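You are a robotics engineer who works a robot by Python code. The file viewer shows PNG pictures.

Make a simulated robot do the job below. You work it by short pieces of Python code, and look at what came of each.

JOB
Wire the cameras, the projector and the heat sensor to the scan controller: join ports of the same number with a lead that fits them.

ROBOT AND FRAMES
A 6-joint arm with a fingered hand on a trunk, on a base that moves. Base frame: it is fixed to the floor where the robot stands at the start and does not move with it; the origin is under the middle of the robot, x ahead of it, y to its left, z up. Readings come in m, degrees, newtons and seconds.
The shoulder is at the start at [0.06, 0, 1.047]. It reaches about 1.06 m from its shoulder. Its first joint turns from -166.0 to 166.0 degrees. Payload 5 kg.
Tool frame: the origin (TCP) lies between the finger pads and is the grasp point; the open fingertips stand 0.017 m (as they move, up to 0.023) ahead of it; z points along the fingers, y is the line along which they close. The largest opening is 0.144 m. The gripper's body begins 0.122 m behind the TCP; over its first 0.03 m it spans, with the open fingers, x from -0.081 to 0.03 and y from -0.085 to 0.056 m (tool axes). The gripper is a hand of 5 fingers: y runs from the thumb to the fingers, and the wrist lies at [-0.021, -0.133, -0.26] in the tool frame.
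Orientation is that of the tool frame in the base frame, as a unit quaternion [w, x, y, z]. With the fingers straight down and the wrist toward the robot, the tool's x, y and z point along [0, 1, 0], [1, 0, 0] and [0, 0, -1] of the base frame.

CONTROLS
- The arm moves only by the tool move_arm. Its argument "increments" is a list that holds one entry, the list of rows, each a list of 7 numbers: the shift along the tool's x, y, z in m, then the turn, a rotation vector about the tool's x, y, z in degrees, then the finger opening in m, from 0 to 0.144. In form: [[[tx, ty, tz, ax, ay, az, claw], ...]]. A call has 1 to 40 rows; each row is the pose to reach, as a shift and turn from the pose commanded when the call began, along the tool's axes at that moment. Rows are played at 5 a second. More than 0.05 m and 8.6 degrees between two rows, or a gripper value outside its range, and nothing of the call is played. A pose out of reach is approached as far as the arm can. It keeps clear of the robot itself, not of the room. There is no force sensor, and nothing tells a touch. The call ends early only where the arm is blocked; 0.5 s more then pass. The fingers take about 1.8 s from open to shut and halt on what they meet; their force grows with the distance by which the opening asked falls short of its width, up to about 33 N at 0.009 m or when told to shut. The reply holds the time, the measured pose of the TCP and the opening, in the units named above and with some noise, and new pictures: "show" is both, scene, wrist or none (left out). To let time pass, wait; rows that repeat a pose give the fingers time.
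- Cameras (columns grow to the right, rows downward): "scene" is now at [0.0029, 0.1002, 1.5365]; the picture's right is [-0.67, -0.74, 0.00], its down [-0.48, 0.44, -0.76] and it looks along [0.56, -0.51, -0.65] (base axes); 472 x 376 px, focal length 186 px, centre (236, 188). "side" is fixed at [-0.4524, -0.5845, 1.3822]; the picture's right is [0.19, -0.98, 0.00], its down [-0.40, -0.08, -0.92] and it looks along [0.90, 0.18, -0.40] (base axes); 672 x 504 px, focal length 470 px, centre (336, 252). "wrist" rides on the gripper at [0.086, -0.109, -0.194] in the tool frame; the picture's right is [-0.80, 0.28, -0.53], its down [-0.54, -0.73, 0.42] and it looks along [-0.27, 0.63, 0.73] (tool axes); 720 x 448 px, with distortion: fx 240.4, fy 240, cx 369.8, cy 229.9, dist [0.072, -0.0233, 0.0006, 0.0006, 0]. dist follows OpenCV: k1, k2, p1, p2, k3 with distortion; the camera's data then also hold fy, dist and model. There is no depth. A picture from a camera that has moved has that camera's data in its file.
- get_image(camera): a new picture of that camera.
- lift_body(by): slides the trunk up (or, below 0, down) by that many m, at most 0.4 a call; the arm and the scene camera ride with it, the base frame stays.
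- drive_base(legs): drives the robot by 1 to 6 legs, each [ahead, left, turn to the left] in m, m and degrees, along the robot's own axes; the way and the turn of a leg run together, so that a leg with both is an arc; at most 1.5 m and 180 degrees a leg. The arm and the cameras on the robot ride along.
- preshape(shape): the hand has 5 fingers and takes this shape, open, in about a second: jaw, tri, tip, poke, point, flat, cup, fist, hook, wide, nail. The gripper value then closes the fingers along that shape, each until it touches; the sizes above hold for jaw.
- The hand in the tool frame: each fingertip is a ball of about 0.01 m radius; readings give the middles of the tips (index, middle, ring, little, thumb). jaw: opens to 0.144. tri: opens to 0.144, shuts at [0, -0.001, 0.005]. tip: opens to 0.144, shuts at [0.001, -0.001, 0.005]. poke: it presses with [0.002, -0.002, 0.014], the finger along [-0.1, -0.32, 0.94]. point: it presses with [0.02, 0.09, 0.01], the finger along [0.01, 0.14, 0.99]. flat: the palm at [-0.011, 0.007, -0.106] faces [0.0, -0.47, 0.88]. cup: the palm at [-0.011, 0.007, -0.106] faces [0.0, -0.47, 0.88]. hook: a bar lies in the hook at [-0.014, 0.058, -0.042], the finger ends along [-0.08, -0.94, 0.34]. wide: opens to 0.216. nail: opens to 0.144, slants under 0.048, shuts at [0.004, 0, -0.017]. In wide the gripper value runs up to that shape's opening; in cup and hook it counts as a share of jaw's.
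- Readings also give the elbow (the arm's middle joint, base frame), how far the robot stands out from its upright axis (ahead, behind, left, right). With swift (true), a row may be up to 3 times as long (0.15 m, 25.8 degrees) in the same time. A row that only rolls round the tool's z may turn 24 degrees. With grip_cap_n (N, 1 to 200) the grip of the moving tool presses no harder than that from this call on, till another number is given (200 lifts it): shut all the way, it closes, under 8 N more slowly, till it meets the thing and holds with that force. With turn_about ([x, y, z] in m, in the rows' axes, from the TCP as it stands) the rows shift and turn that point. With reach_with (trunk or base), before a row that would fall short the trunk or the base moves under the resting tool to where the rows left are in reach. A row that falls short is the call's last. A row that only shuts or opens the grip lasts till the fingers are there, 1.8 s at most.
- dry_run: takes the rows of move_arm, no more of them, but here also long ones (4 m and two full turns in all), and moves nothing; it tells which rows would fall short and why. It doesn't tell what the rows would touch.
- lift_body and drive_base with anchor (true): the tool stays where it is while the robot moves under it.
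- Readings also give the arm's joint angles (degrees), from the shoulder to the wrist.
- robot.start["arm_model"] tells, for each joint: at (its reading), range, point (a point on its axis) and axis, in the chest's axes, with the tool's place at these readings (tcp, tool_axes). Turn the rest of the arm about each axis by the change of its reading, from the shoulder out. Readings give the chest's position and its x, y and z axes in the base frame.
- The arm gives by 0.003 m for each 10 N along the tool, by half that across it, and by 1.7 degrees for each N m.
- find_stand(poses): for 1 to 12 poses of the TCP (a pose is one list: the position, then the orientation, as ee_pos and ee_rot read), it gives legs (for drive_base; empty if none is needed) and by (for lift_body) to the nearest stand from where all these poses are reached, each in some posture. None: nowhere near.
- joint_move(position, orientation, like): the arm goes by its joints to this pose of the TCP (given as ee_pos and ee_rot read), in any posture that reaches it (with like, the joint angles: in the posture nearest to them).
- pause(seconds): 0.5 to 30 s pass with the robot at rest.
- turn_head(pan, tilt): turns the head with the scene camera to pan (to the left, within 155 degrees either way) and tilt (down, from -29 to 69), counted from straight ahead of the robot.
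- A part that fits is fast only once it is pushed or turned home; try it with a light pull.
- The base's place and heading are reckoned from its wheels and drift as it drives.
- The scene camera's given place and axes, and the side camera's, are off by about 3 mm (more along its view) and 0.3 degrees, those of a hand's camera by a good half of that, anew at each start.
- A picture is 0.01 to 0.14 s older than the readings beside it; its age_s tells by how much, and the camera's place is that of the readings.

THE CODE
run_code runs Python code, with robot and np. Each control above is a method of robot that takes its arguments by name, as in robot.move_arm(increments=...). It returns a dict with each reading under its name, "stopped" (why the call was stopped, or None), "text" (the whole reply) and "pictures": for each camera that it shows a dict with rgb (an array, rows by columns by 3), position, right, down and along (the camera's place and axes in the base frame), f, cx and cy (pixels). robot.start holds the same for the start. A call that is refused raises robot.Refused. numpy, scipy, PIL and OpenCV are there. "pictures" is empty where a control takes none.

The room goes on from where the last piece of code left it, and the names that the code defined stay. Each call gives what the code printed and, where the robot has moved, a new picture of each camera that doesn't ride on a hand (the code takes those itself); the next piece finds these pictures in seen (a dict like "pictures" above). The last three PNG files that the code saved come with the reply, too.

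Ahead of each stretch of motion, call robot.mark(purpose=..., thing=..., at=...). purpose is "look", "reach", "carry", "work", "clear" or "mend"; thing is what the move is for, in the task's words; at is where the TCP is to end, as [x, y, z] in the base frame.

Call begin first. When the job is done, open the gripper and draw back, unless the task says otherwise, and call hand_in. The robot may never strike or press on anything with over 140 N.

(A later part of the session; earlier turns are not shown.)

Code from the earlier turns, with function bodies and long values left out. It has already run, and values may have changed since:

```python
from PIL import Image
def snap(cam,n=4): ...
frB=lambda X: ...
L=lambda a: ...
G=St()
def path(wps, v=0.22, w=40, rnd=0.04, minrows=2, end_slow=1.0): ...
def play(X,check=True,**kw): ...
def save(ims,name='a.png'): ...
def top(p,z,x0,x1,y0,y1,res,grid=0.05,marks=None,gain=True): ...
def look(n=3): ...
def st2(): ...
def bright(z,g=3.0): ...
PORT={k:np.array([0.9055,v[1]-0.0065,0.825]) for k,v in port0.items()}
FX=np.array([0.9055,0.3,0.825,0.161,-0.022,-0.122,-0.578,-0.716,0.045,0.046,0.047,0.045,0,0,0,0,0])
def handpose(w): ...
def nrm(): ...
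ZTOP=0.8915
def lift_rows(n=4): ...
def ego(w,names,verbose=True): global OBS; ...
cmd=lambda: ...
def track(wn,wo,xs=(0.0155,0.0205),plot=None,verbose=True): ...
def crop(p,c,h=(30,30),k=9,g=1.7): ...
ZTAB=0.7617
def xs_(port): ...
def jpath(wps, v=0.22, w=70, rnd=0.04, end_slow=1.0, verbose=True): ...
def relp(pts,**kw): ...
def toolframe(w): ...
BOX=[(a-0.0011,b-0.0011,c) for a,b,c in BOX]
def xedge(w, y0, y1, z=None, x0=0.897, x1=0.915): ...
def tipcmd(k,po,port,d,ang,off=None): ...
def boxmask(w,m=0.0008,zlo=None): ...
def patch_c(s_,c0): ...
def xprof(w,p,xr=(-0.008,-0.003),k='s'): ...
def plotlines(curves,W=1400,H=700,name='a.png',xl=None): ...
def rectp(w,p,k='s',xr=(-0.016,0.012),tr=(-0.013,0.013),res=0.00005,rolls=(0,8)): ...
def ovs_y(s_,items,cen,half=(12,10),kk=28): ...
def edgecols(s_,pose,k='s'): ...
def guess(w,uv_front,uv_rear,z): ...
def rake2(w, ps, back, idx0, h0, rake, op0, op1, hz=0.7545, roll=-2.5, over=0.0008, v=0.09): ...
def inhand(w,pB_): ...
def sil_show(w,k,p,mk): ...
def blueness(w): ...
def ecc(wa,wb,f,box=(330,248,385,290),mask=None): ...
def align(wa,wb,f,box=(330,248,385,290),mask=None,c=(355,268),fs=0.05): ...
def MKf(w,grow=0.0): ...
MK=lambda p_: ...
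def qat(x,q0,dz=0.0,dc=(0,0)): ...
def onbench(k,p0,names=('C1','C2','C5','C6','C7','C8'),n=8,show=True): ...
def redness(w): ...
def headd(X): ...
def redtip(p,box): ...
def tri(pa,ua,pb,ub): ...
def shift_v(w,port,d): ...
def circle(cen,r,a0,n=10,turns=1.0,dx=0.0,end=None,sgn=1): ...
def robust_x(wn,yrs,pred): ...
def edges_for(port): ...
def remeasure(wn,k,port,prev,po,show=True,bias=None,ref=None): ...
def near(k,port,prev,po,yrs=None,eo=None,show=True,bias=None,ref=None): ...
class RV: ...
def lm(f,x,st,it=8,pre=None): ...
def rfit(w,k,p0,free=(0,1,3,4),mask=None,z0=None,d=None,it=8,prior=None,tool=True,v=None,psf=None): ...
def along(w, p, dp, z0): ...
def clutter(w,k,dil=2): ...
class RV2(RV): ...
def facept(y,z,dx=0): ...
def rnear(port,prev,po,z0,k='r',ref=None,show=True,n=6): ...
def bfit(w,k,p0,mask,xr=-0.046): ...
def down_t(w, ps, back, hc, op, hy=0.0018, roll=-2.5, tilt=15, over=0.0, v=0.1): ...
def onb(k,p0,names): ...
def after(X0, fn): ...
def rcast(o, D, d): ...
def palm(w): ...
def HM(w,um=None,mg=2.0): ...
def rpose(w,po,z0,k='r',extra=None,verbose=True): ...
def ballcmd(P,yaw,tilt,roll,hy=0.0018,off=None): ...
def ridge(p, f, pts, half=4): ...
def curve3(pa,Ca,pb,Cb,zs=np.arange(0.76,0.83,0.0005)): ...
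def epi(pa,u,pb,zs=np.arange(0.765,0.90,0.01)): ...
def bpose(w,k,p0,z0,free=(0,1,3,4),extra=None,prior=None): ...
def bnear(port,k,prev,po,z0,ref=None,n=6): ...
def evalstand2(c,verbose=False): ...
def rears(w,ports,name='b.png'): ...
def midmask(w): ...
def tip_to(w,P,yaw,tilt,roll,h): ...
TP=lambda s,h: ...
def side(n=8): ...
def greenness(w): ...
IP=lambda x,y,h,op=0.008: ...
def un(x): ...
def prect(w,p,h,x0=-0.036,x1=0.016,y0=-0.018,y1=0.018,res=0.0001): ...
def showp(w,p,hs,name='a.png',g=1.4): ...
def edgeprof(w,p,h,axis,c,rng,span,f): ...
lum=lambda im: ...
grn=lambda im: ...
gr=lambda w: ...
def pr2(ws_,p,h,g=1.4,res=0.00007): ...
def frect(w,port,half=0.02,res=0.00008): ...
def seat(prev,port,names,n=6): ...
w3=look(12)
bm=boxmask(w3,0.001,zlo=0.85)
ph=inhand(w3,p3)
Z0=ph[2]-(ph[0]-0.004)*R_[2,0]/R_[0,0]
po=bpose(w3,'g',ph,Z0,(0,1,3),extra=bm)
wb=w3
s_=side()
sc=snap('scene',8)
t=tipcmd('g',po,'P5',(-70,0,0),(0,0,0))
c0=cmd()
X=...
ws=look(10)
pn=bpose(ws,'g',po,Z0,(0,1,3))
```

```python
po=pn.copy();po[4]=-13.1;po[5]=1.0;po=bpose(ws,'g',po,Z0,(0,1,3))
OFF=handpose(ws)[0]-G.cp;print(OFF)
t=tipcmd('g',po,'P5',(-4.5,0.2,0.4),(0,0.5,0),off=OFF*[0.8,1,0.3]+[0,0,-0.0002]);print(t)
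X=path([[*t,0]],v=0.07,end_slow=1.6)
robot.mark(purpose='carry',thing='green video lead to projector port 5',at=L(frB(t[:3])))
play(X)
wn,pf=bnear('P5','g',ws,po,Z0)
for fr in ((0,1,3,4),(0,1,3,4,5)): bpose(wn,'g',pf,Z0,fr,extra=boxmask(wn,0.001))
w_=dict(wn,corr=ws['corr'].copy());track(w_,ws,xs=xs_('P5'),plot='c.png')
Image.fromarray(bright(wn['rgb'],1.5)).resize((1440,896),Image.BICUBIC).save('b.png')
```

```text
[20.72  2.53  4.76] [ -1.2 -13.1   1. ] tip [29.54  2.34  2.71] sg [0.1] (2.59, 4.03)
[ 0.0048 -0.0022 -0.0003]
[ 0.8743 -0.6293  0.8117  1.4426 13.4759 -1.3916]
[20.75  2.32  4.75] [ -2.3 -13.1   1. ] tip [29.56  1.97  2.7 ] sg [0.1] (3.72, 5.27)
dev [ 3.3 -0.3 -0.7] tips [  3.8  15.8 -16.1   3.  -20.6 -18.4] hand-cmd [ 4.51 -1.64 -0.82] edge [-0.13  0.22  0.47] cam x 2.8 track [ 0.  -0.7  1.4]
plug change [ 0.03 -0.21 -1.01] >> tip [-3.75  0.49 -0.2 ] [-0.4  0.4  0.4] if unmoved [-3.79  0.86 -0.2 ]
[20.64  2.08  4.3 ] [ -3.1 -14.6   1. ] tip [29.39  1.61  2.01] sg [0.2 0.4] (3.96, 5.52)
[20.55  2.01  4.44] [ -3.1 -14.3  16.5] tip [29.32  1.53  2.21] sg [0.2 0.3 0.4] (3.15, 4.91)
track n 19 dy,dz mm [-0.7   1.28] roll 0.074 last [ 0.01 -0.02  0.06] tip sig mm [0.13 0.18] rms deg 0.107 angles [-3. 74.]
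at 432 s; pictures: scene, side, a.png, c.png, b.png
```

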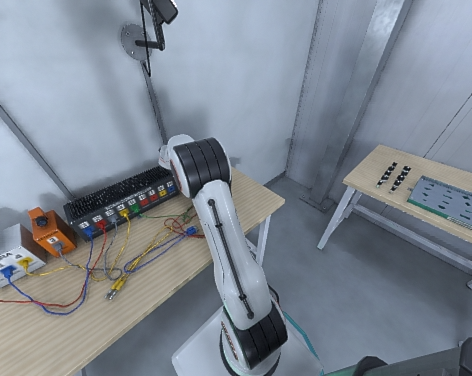

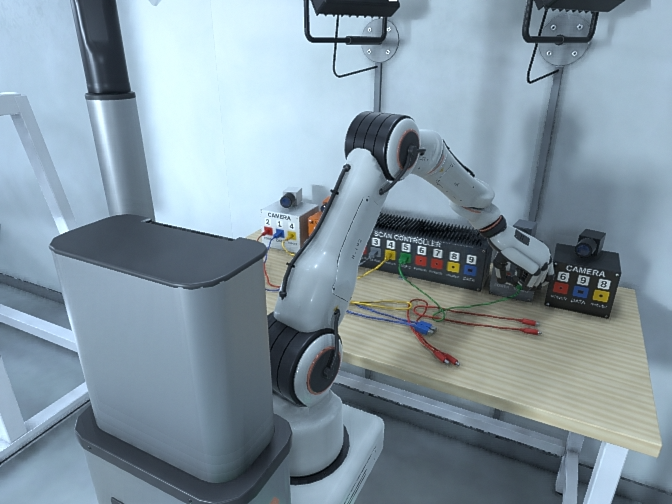

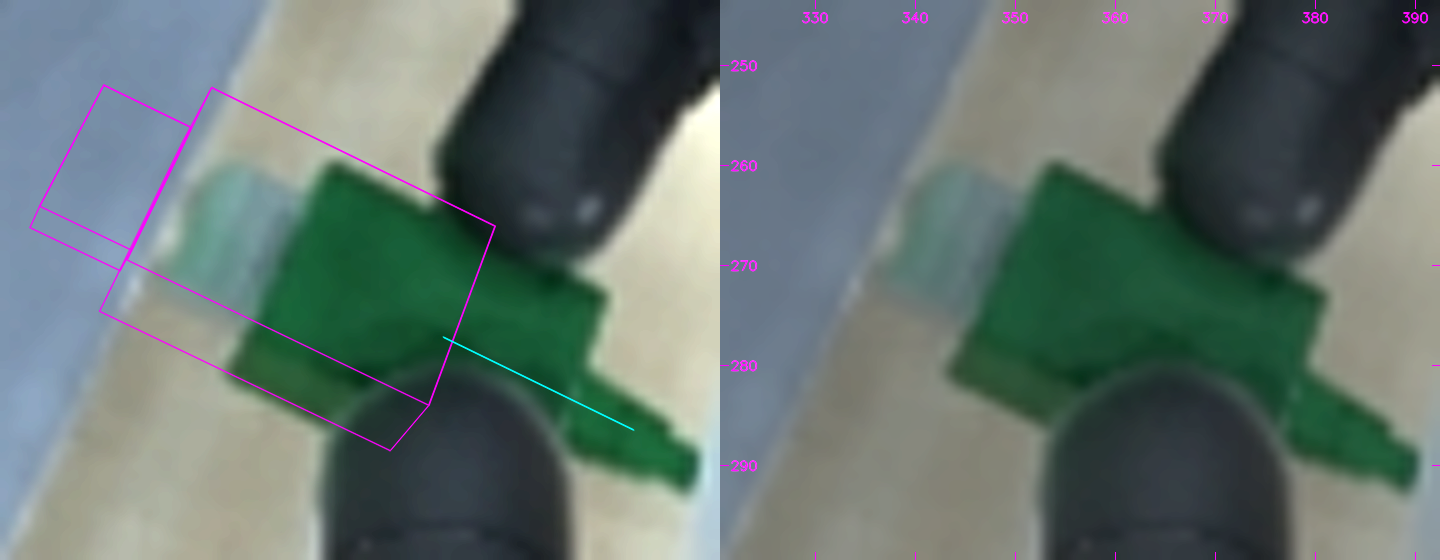

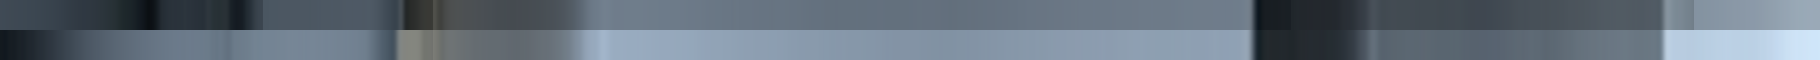

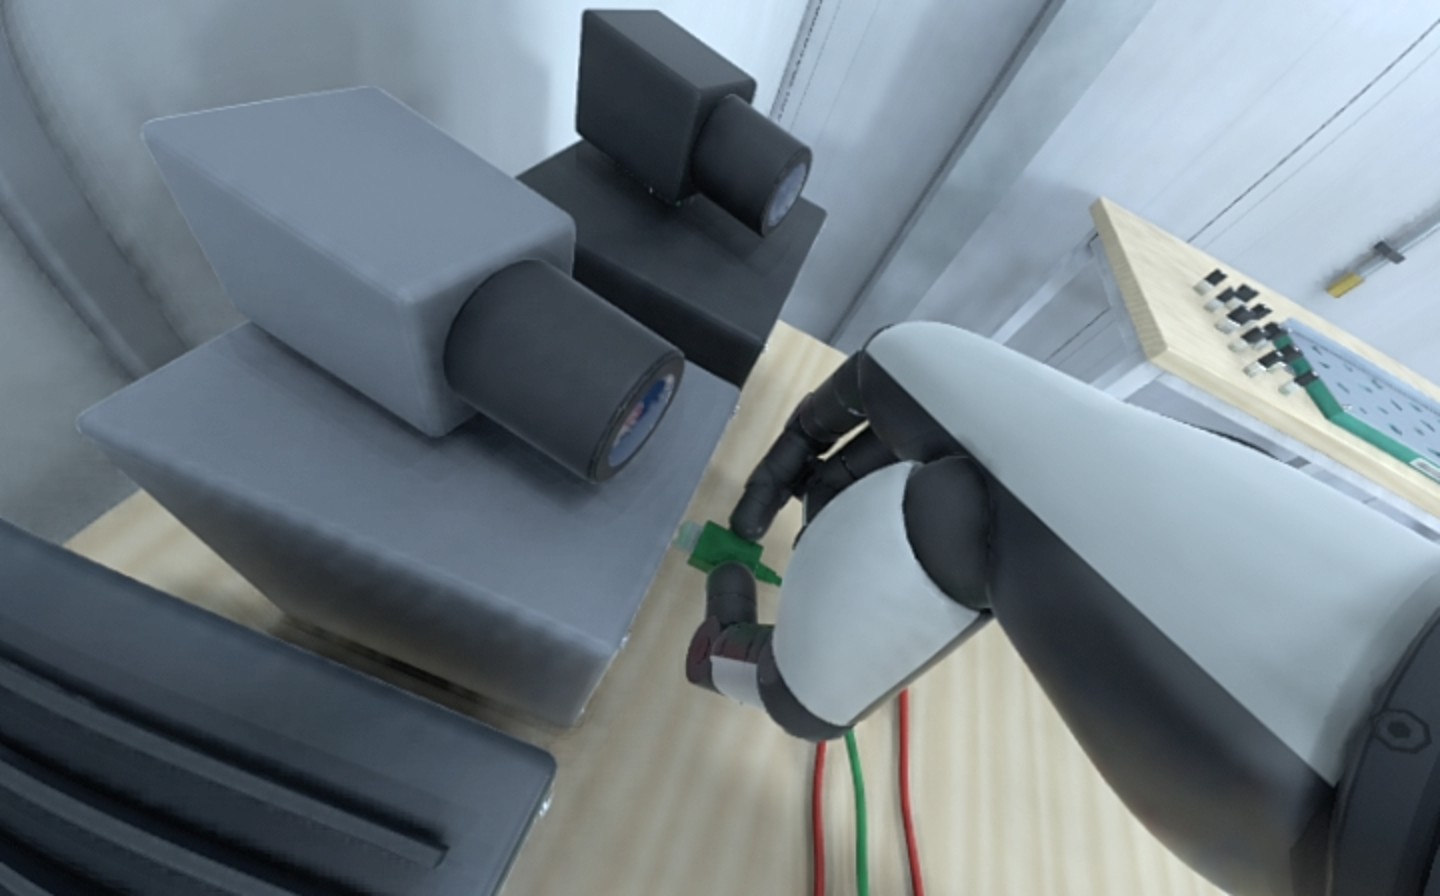

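```python
save(pr2([ws,wn],po,0.0055),'a.png')
def gedges(w_,p):
    q=toolframe(w_);f=lum;e=lambda *a:edgeprof(q,p,*a,f)[0]
    r=dict(Rf=e(.0055,'y',-.0098,.002,(-.007,-.001)),Rr=e(.0055,'y',-.0098,.002,(-.028,-.025)),Lb=e(-.0055,'y',.0098,.002,(-.007,-.001)),FR=e(.0055,'x',0,.002,(-.009,-.007)),FLb=e(-.0055,'x',0,.0025,(.0075,.009)),Re=e(.0055,'x',-.029,.002,(-.008,-.003)))
    print(r);return r
gedges(ws,po);gedges(wn,po);
align(ws,wn,greenness,box=(338,254,392,294),mask=HM(ws)|HM(wn))
```

```text
{'Rf': -9.67, 'Rr': -9.89, 'Lb': 9.62, 'FR': 0.1, 'FLb': -0.15, 'Re': -29.49}
{'Rf': -9.66, 'Rr': -9.85, 'Lb': 9.65, 'FR': 0.02, 'FLb': -0.06, 'Re': -29.48}
shift [-0.22 -0.14] turn 0.26
at 432 s; pictures: a.png
```

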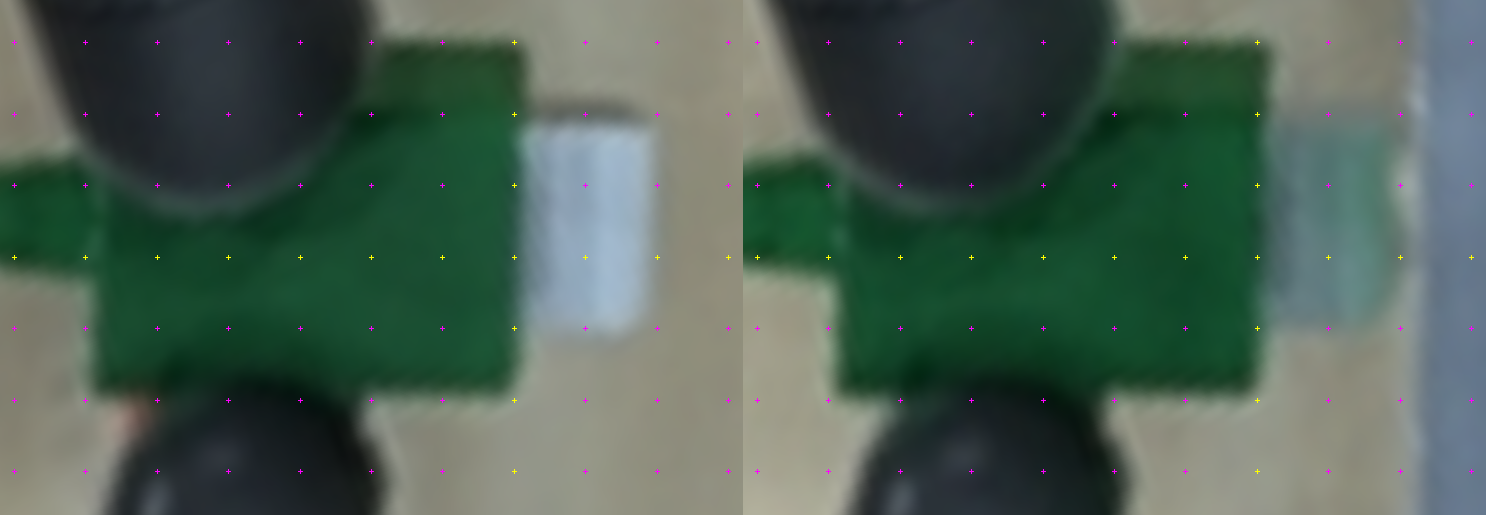

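```python
robot.mark(purpose='work',thing='green video plug into projector port 5',at=L(frB(G.cp+0.013*nrm())))
relp([(0.7,-0.5,0.45),(1.7,-0.6,0.5)],grip_cap_n=18)
wn,pf=bnear('P5','g',wn,po,Z0);gedges(wn,po);
```

```text
[20.91  2.33  4.71] [ -2.4 -13.1   1. ] tip [29.73  1.96  2.66] sg [0.2] (4.45, 6.66)
dev [ 4.5  0.4 -0.3] tips [  4.6  16.  -15.1   3.7 -20.6 -18.7] hand-cmd [ 5.76 -0.4  -0.78] edge [-7.59  0.81  1.38] cam x 5.5 track [-0.   0.2 -0.1]
plug change [ 0.2  -0.21 -1.11] >> tip [-0.63  1.12  0.38] [-0.6  0.4  0.4] if unmoved [-0.84  1.49  0.38]
{'Rf': -9.69, 'Rr': -9.82, 'Lb': 9.62, 'FR': 0.07, 'FLb': 0.01, 'Re': -29.42}
at 433 s; pictures: scene, side, a.png
```

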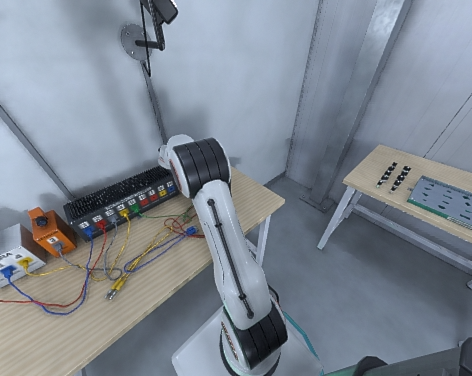

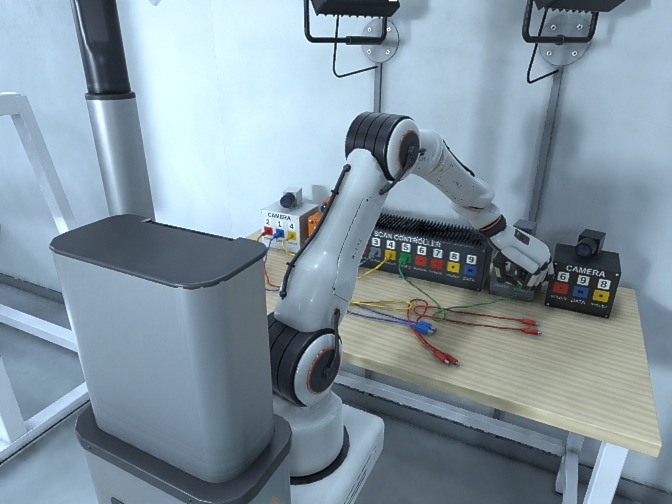

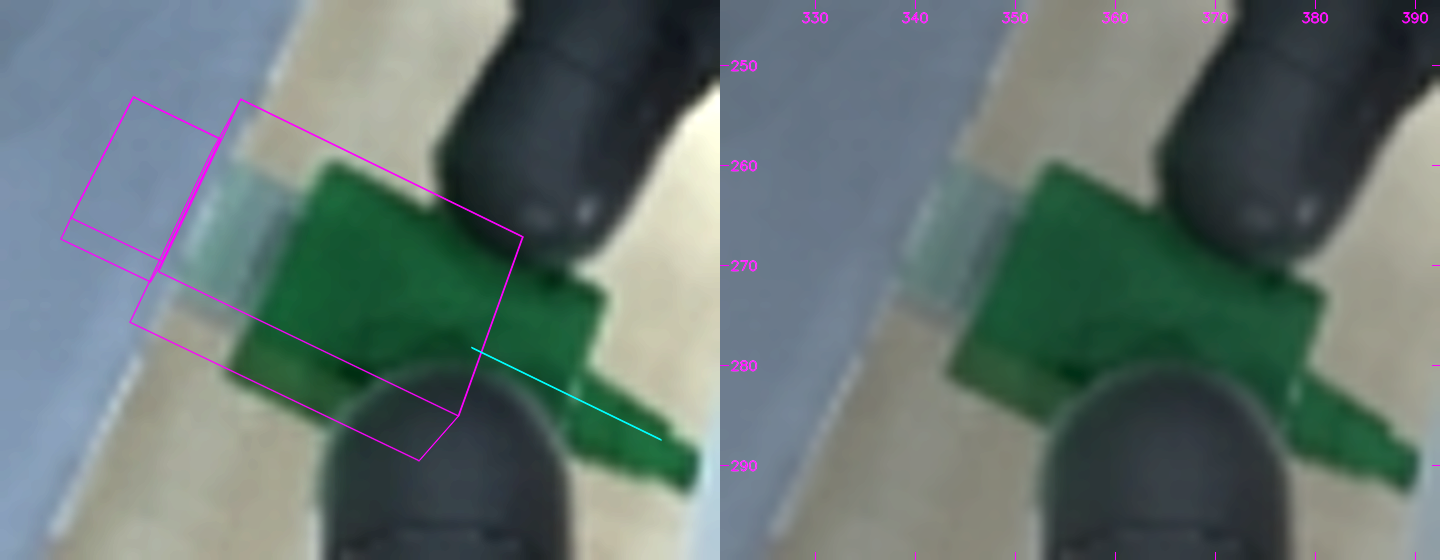

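```python
relp([(-0.2,-0.8,0),(-0.2,-1.15,0)])
wn,pf=bnear('P5','g',wn,po,Z0,n=8);gedges(wn,po);track(wn,ws,xs=xs_('P5'))
```

```text
[20.95  2.41  4.71] [ -2.1 -13.1   1. ] tip [29.77  2.08  2.65] sg [0.2] (4.49, 6.76)
dev [ 4.5 -0.7 -0.1] tips [  4.6  16.  -15.1   3.7 -20.6 -18.7] hand-cmd [ 5.75 -0.85 -1.18] edge [-9.03  1.11  1.45] cam x 5.8 track [-0.   0.2 -0.4]
plug change [ 0.24 -0.13 -0.88] >> tip [-0.78 -0.36 -0.08] [-0.3  0.3  0.6] if unmoved [-1.02 -0.11 -0.08]
{'Rf': -9.67, 'Rr': -9.82, 'Lb': 9.61, 'FR': 0.17, 'FLb': 0.05, 'Re': -29.41}
track n 18 dy,dz mm [-0.01  0.01] roll 0.003 last [-0.01 -0.07 -0.07] tip sig mm [0.1  0.17] rms deg 0.08 angles [-3. 74.]
at 434 s; pictures: scene, side, a.png
```

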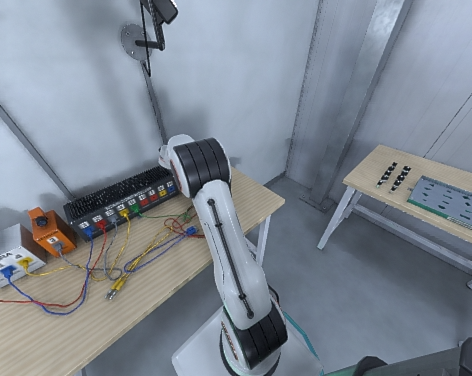

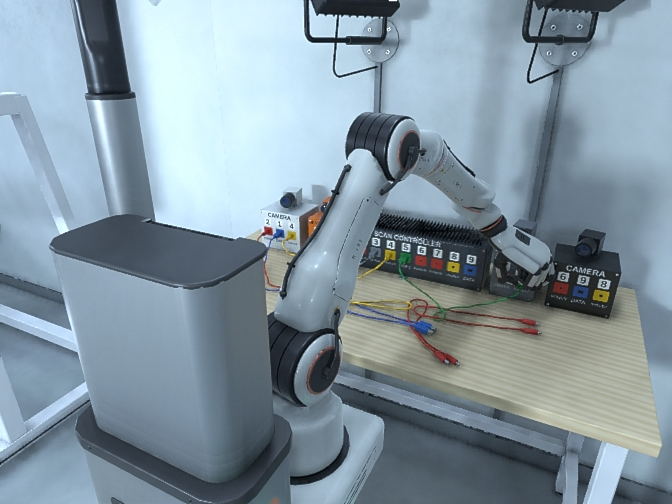

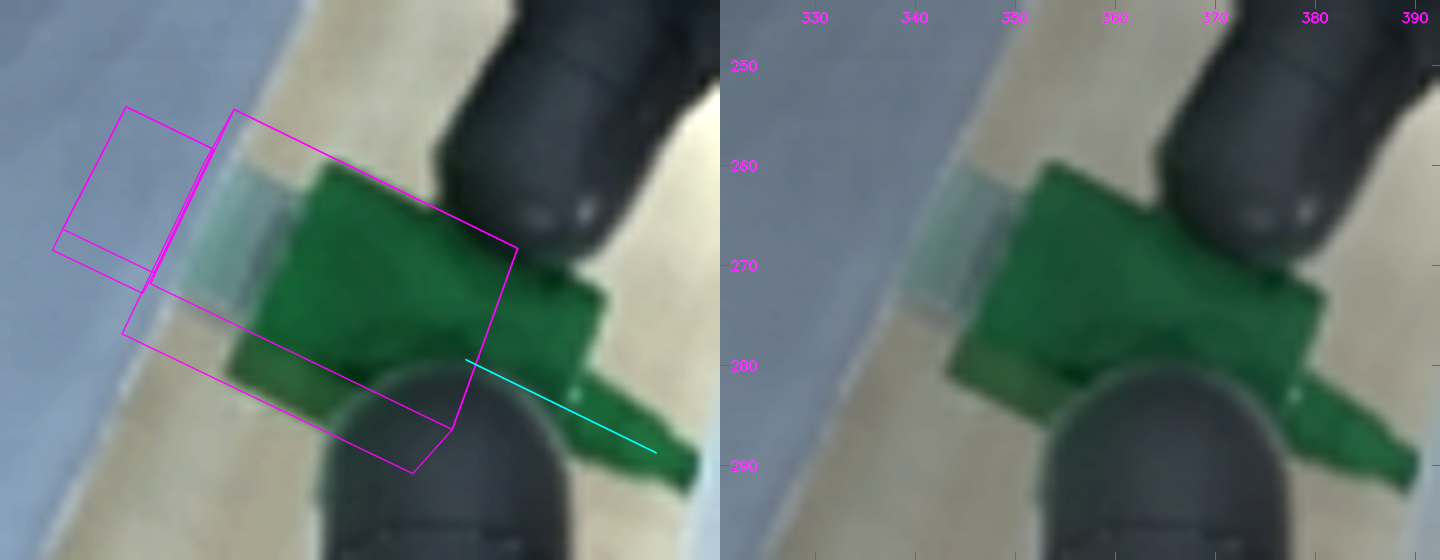

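```python
relp([(1.1,0.3,0.3),(2.4,0.45,0.3),(3.8,0.45,0.3)])
wn,pf=bnear('P5','g',wn,po,Z0);gedges(wn,po);
```

```text
[20.61  3.06  4.79] [ -0.4 -13.1   1. ] tip [29.43  3.    2.74] sg [0.2] (5.56, 6.72)
dev [ 3.3 -0.6 -0.4] tips [  4.6  16.  -15.1   3.2 -19.9 -18. ] hand-cmd [ 4.49 -1.   -0.25] edge [-9.24 -1.88  0.73] cam x 8.1 track [ 0.  -0.   1.1]
plug change [-0.11  0.53  0.84] >> tip [1.37 0.86 1.17] [1.4 0.3 0.2] if unmoved [1.5  0.2  1.18]
{'Rf': -9.22, 'Rr': -9.82, 'Lb': 10.03, 'FR': -0.17, 'FLb': -0.74, 'Re': -29.65}
at 435 s; pictures: scene, side, a.png
```

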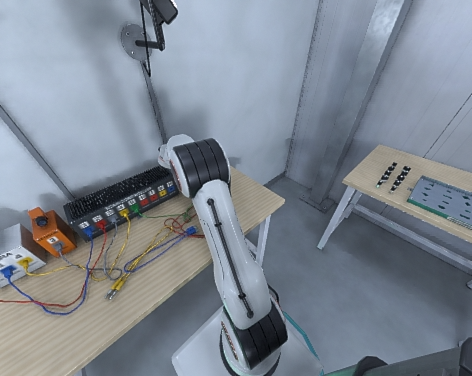

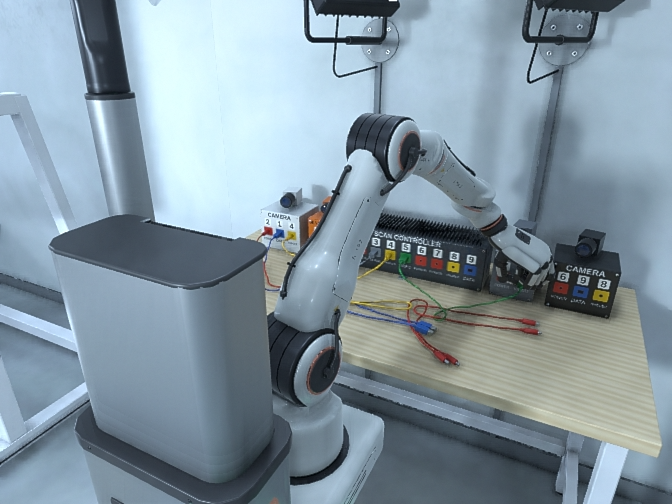

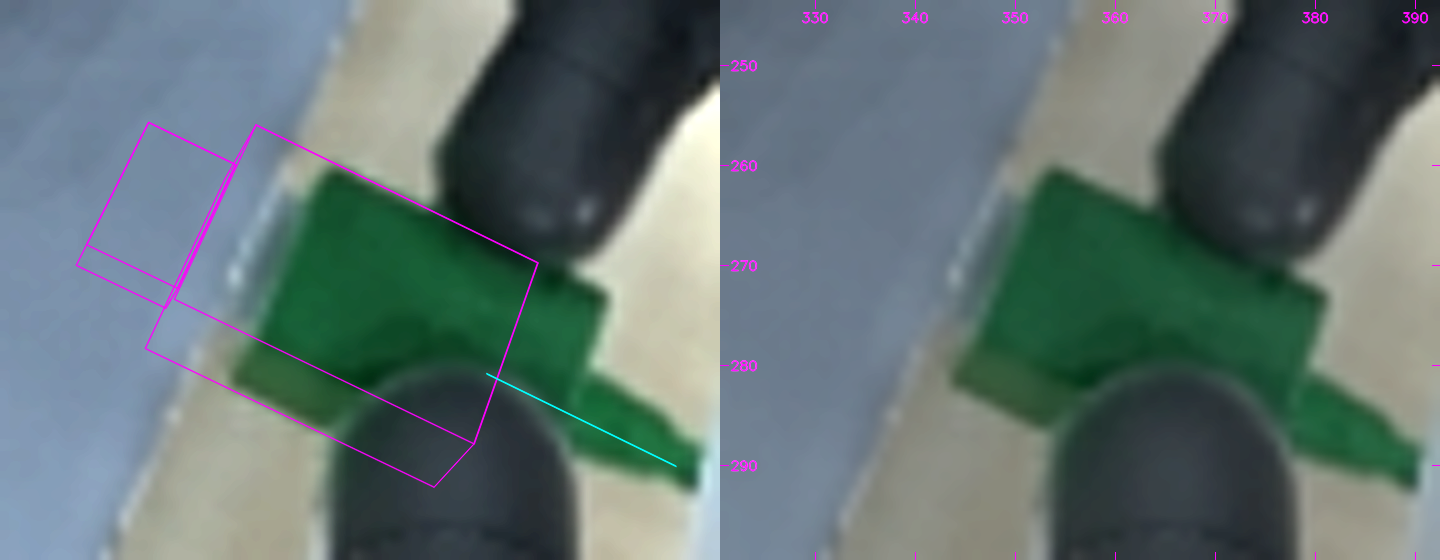

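```python
def edg(w_,rngs):
    import warnings
    with warnings.catch_warnings():
        warnings.simplefilter('ignore');return [round((xedge(w_,a,b,x0=0.902,x1=0.918)[0]-FX[0])*1000,2) for a,b in rngs]
RG_=[(-0.505,-0.495),(-0.52,-0.51),(-0.572,-0.562),(-0.582,-0.572),(-0.615,-0.605),(-0.63,-0.62),(-0.645,-0.635)]
print(edg(wn,RG_))
save([top(wn,ZTOP,0.89,0.94,-0.70,-0.48,0.00017,grid=0.01)],'b.png')
track(wn,ws,xs=xs_('P5'))
```

```text
[np.float64(-3.03), np.float64(0.66), np.float64(0.46), np.float64(0.48), np.float64(0.23), np.float64(0.4), np.float64(-0.15)]
track n 16 dy,dz mm [ 0.   -0.01] roll -0.002 last [ 0.01 -0.05 -0.21] tip sig mm [0.15 0.18] rms deg 0.099 angles [-3. 74.]
at 435 s; pictures: b.png
```

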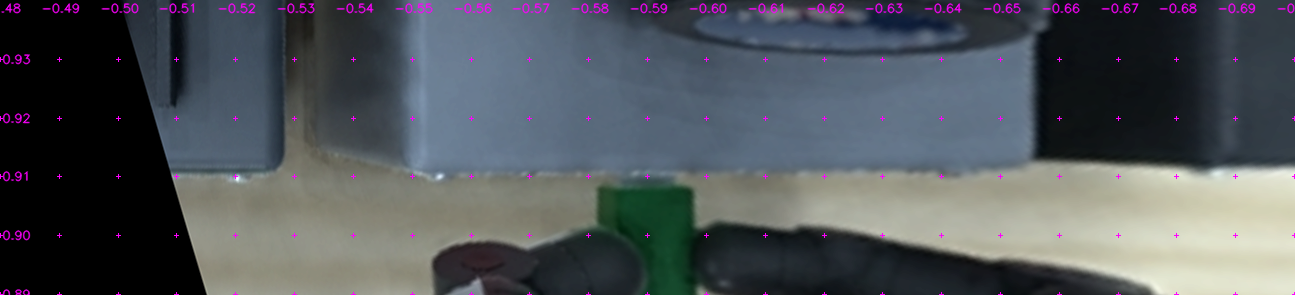

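```python
relp([(0.6,0,-0.6),(1.7,0,-0.8),(2.9,0,-0.8)])
wn,pf=bnear('P5','g',wn,po,Z0);gedges(wn,po);print(edg(wn,RG_))
```

```text
[20.62  3.1   4.79] [ -0.1 -13.1   1. ] tip [29.45  3.09  2.73] sg [0.2] (5.34, 6.49)
dev [ 1.9 -0.8 -0.6] tips [  4.6  16.  -15.1   3.2 -19.9 -18. ] hand-cmd [ 3.1  -1.22  0.02] edge [-9.14 -0.59  1.35] cam x 9.5 track [ 0.  -0.   0.5]
plug change [-0.09  0.57  1.16] >> tip [2.89 0.73 0.66] [1.7 0.3 0.1] if unmoved [ 3.   -0.02  0.67]
{'Rf': -9.19, 'Rr': -9.92, 'Lb': 10.16, 'FR': -0.27, 'FLb': -1.29, 'Re': -29.85}
[np.float64(-4.73), np.float64(1.1), np.float64(0.81), np.float64(1.06), np.float64(-7.85), np.float64(0.92), np.float64(0.79)]
at 435 s; pictures: scene, side, a.png
```

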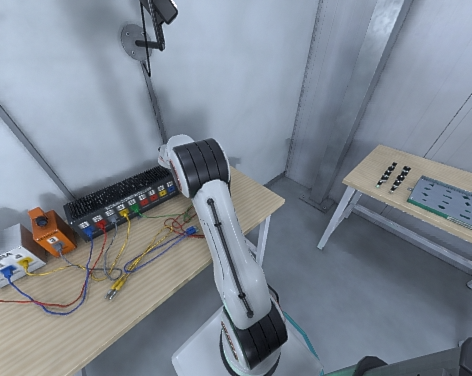

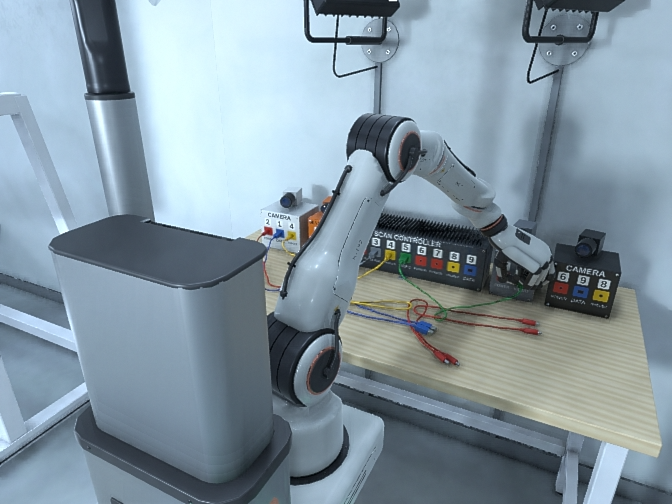

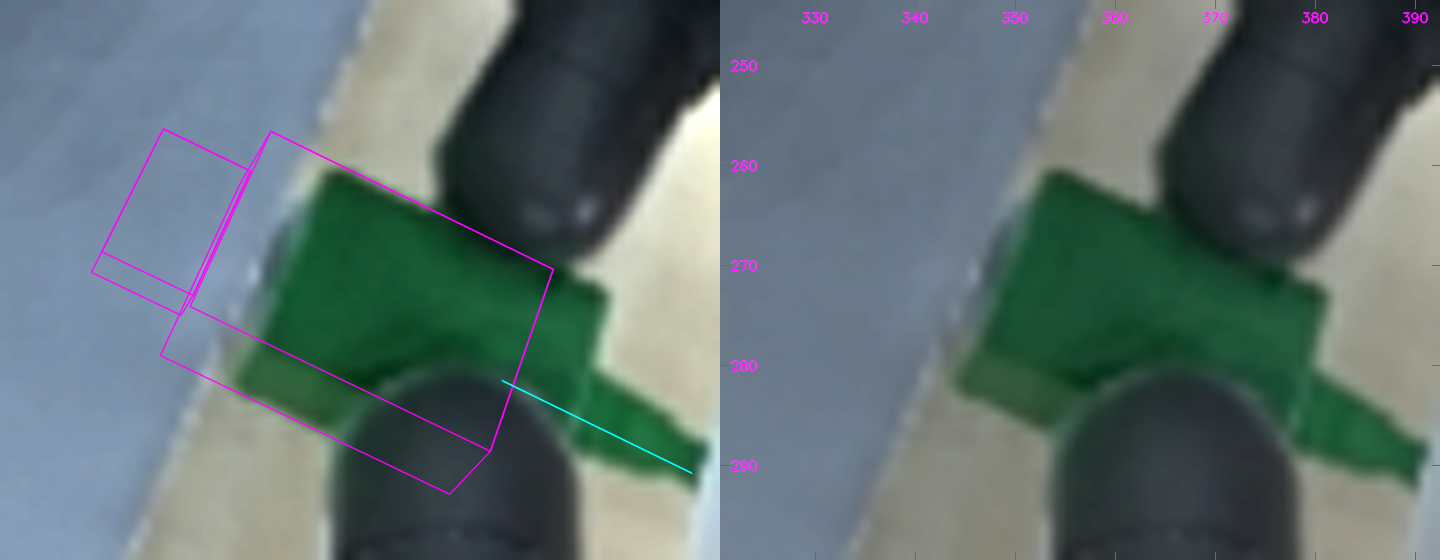

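```python
relp([(1.3,0.3,-0.2),(3.0,0.5,-0.3),(4.8,0.6,-0.3)],grip_cap_n=20)
wn,pf=bnear('P5','g',wn,po,Z0);gedges(wn,po);print(edg(wn,RG_))
```

```text
[20.    3.56  4.93] [  2.7 -13.1   1. ] tip [28.81  3.97  2.87] sg [0.3] (5.87, 7.07)
dev [-0.8 -1.7  0.1] tips [  5.   15.3 -15.1   2.3 -19.2 -17.9] hand-cmd [ 0.42 -2.11  0.52] edge [-8.48 -4.56  0.19] cam x 12.2 track [ 0.  -0.3 -0.1]
plug change [-0.71  1.02  3.97] >> tip [4.35 1.16 0.86] [ 4.1  0.3 -0.4] if unmoved [ 5.13 -0.45  0.89]
{'Rf': -8.81, 'Rr': -10.87, 'Lb': 10.64, 'FR': -2.37, 'FLb': -1.66, 'Re': -30.46}
[np.float64(-4.34), np.float64(0.2), np.float64(-0.24), np.float64(0.1), np.float64(-4.39), np.float64(-5.0), np.float64(0.26)]
at 436 s; pictures: scene, side, a.png
```

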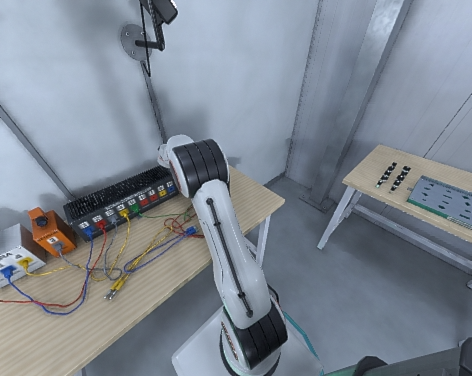

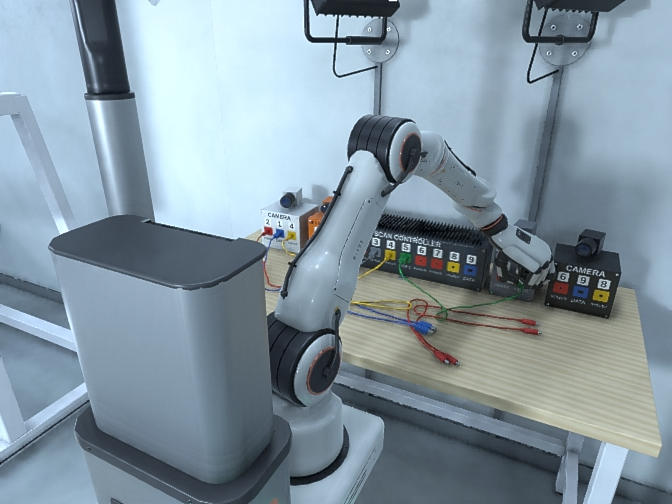

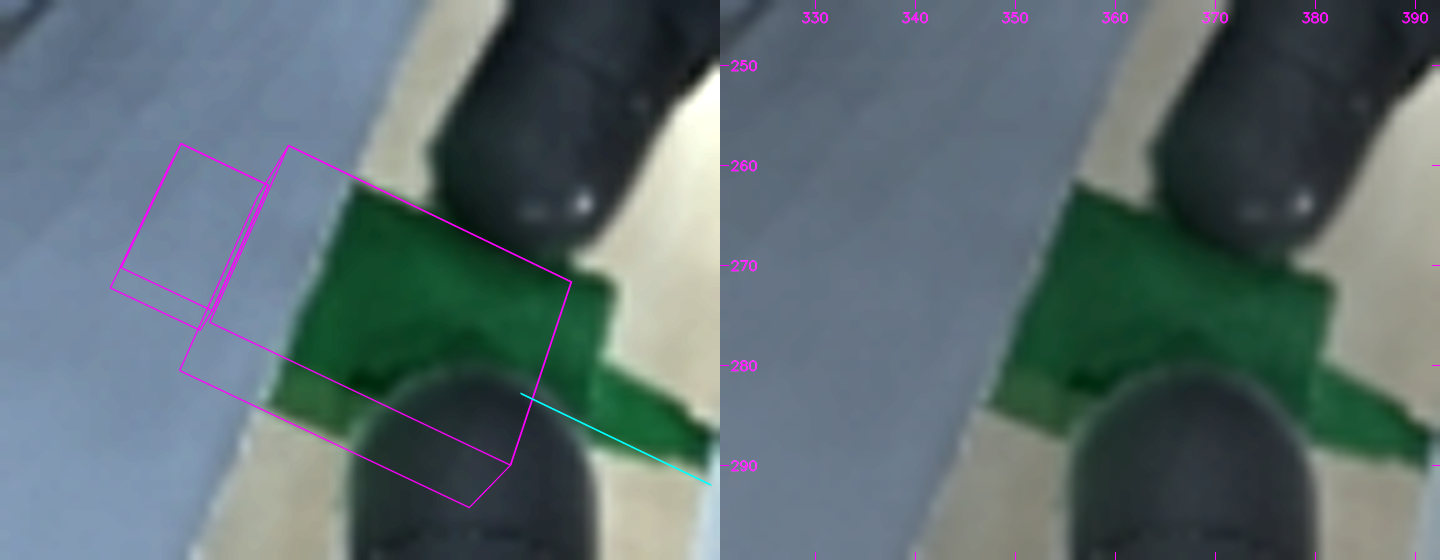

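```python
relp([(0.6,0.9,-0.6),(2.0,1.4,-0.9),(3.6,1.5,-0.9)])
wn,pf=bnear('P5','g',wn,pf,Z0);gedges(wn,po);print(edg(wn,RG_))
```

```text
[19.97  3.5   4.93] [  2.8 -13.1   1. ] tip [28.79  3.94  2.88] sg [0.5] (3.68, 7.18)
dev [-1.3 -2.5  0.9] tips [  5.   15.3 -15.1   2.3 -19.2 -17.9] hand-cmd [-0.06 -2.78  0.77] edge [-5.4  -1.65  0.91] cam x 15.1 track [-0.   0.8 -0.9]
plug change [-0.03 -0.05  0.08] >> tip [7.43 1.92 0.26] [ 4.   0.4 -0.5] if unmoved [7.46 1.96 0.26]
{'Rf': -9.54, 'Rr': -11.24, 'Lb': 8.11, 'FR': 0.6, 'FLb': -2.33, 'Re': -30.87}
[np.float64(-4.6), np.float64(0.97), np.float64(-5.79), np.float64(-5.03), np.float64(-1.77), np.float64(-2.27), np.float64(-5.75)]
at 437 s; pictures: scene, side, a.png
```

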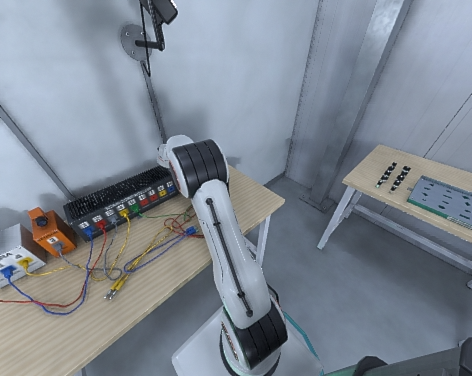

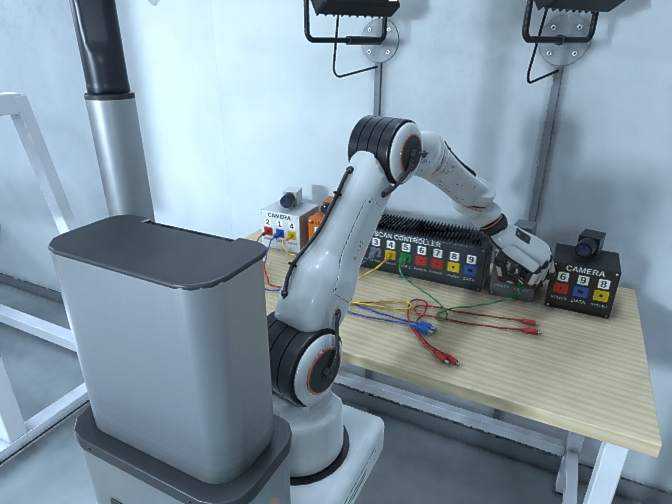

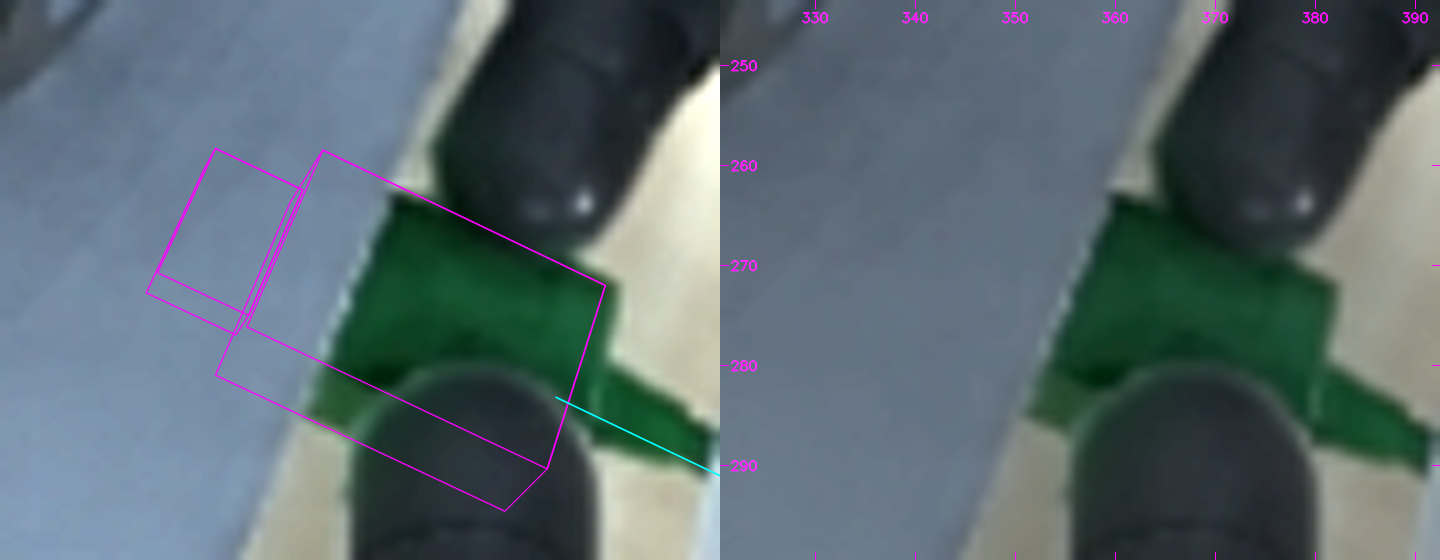

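```python
relp([(1.3,0.1,-0.1,-0.5,0,0),(2.8,0.2,-0.2,-1.1,0,0),(4.2,0.3,-0.3,-1.5,0,0)])
wn,pf=bnear('P5','g',wn,pf,Z0);gedges(wn,po);print(edg(wn,RG_))
rears(wn,['P5'],'b.png')
```

```text
[18.78  2.59  5.21] [  0.5 -13.1   1. ] tip [27.61  2.68  3.16] sg [0.8] (3.67, 6.39)
dev [-3.3 -1.6  1.4] tips [  5.   15.3 -15.1   2.3 -19.2 -17.9] hand-cmd [-2.1  -2.13  0.86] edge [-4.75 -0.63  0.19] cam x 19.9 track [-0.   0.9 -0.9]
plug change [-1.19 -0.91 -2.28] >> tip [8.48 1.09 0.02] [ 0.5  0.4 -0.3] if unmoved [ 9.69  2.35 -0.  ]
{'Rf': -10.03, 'Rr': -11.08, 'Lb': 12.17, 'FR': -1.05, 'FLb': 2.73, 'Re': -31.58}
[np.float64(-3.92), np.float64(0.38), np.float64(-1.62), np.float64(-0.55), np.float64(-0.44), np.float64(-0.96), np.float64(-3.58)]
at 438 s; pictures: scene, side, a.png, b.png
```

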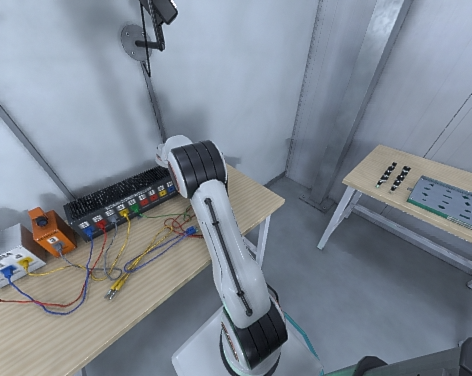

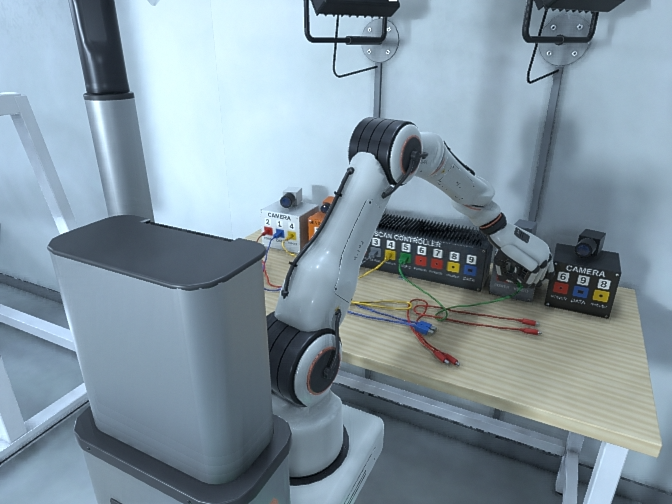

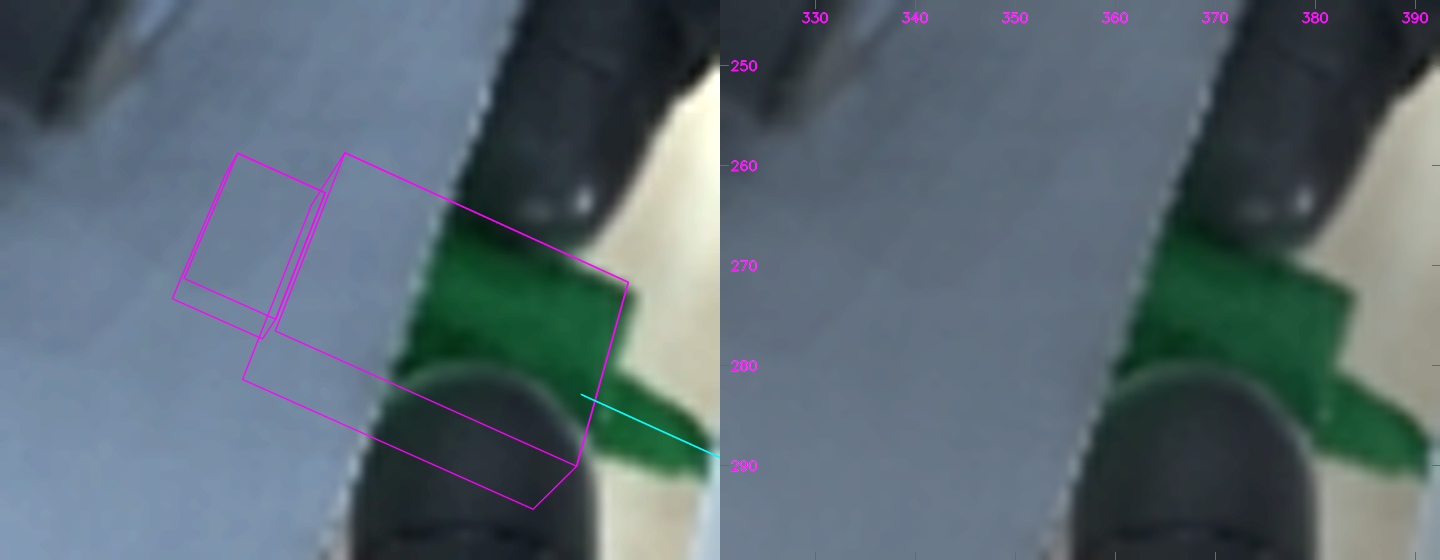

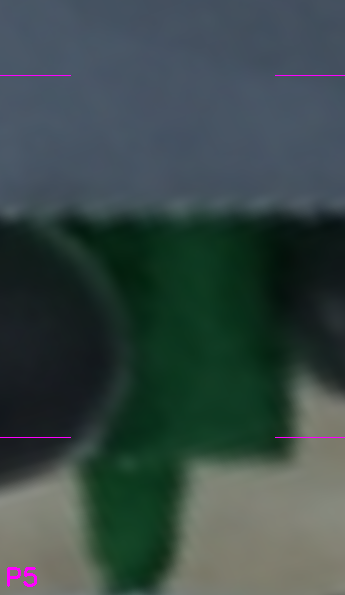

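```python
relp([(0.8,0,0),(1.5,0,0)])
wa=seat(wn,'P5',['P5']);A_=np.array(Image.open('b.png'));print(edg(wa,RG_))
robot.mark(purpose='work',thing='light pull on green video plug in projector port 5',at=L(frB(G.cp-0.012*nrm())))
relp([(-3.5,-0.4,0.4),(-7.5,-0.9,0.9)])
relp([(-2,0,0),(-4.2,0,0)],grip_cap_n=3)
wn=seat(wa,'P5',['P5']);B_=np.array(Image.open('b.png'));print(edg(wn,RG_))
Image.fromarray(np.hstack([A_,B_])).save('b.png')
```

```text
dev [-3.4 -1.6  1.2] tips [  5.6  16.4 -14.7   0.5 -18.7 -18.3] hand-cmd [-2.14 -2.37  0.95]
[np.float64(-3.65), np.float64(0.83), np.float64(-0.67), np.float64(-0.13), np.float64(0.04), np.float64(-0.03), np.float64(-0.96)]
dev [ 6.1 -0.3  1.3] tips [  4.6  15.6 -14.6   2.2 -19.6 -17.4] hand-cmd [ 7.35 -1.11  0.31]
[np.float64(-4.54), np.float64(1.85), np.float64(-2.19), np.float64(-0.76), np.float64(-0.15), np.float64(1.4), np.float64(-4.41)]
at 440 s; pictures: scene, side, a.png, b.png
```

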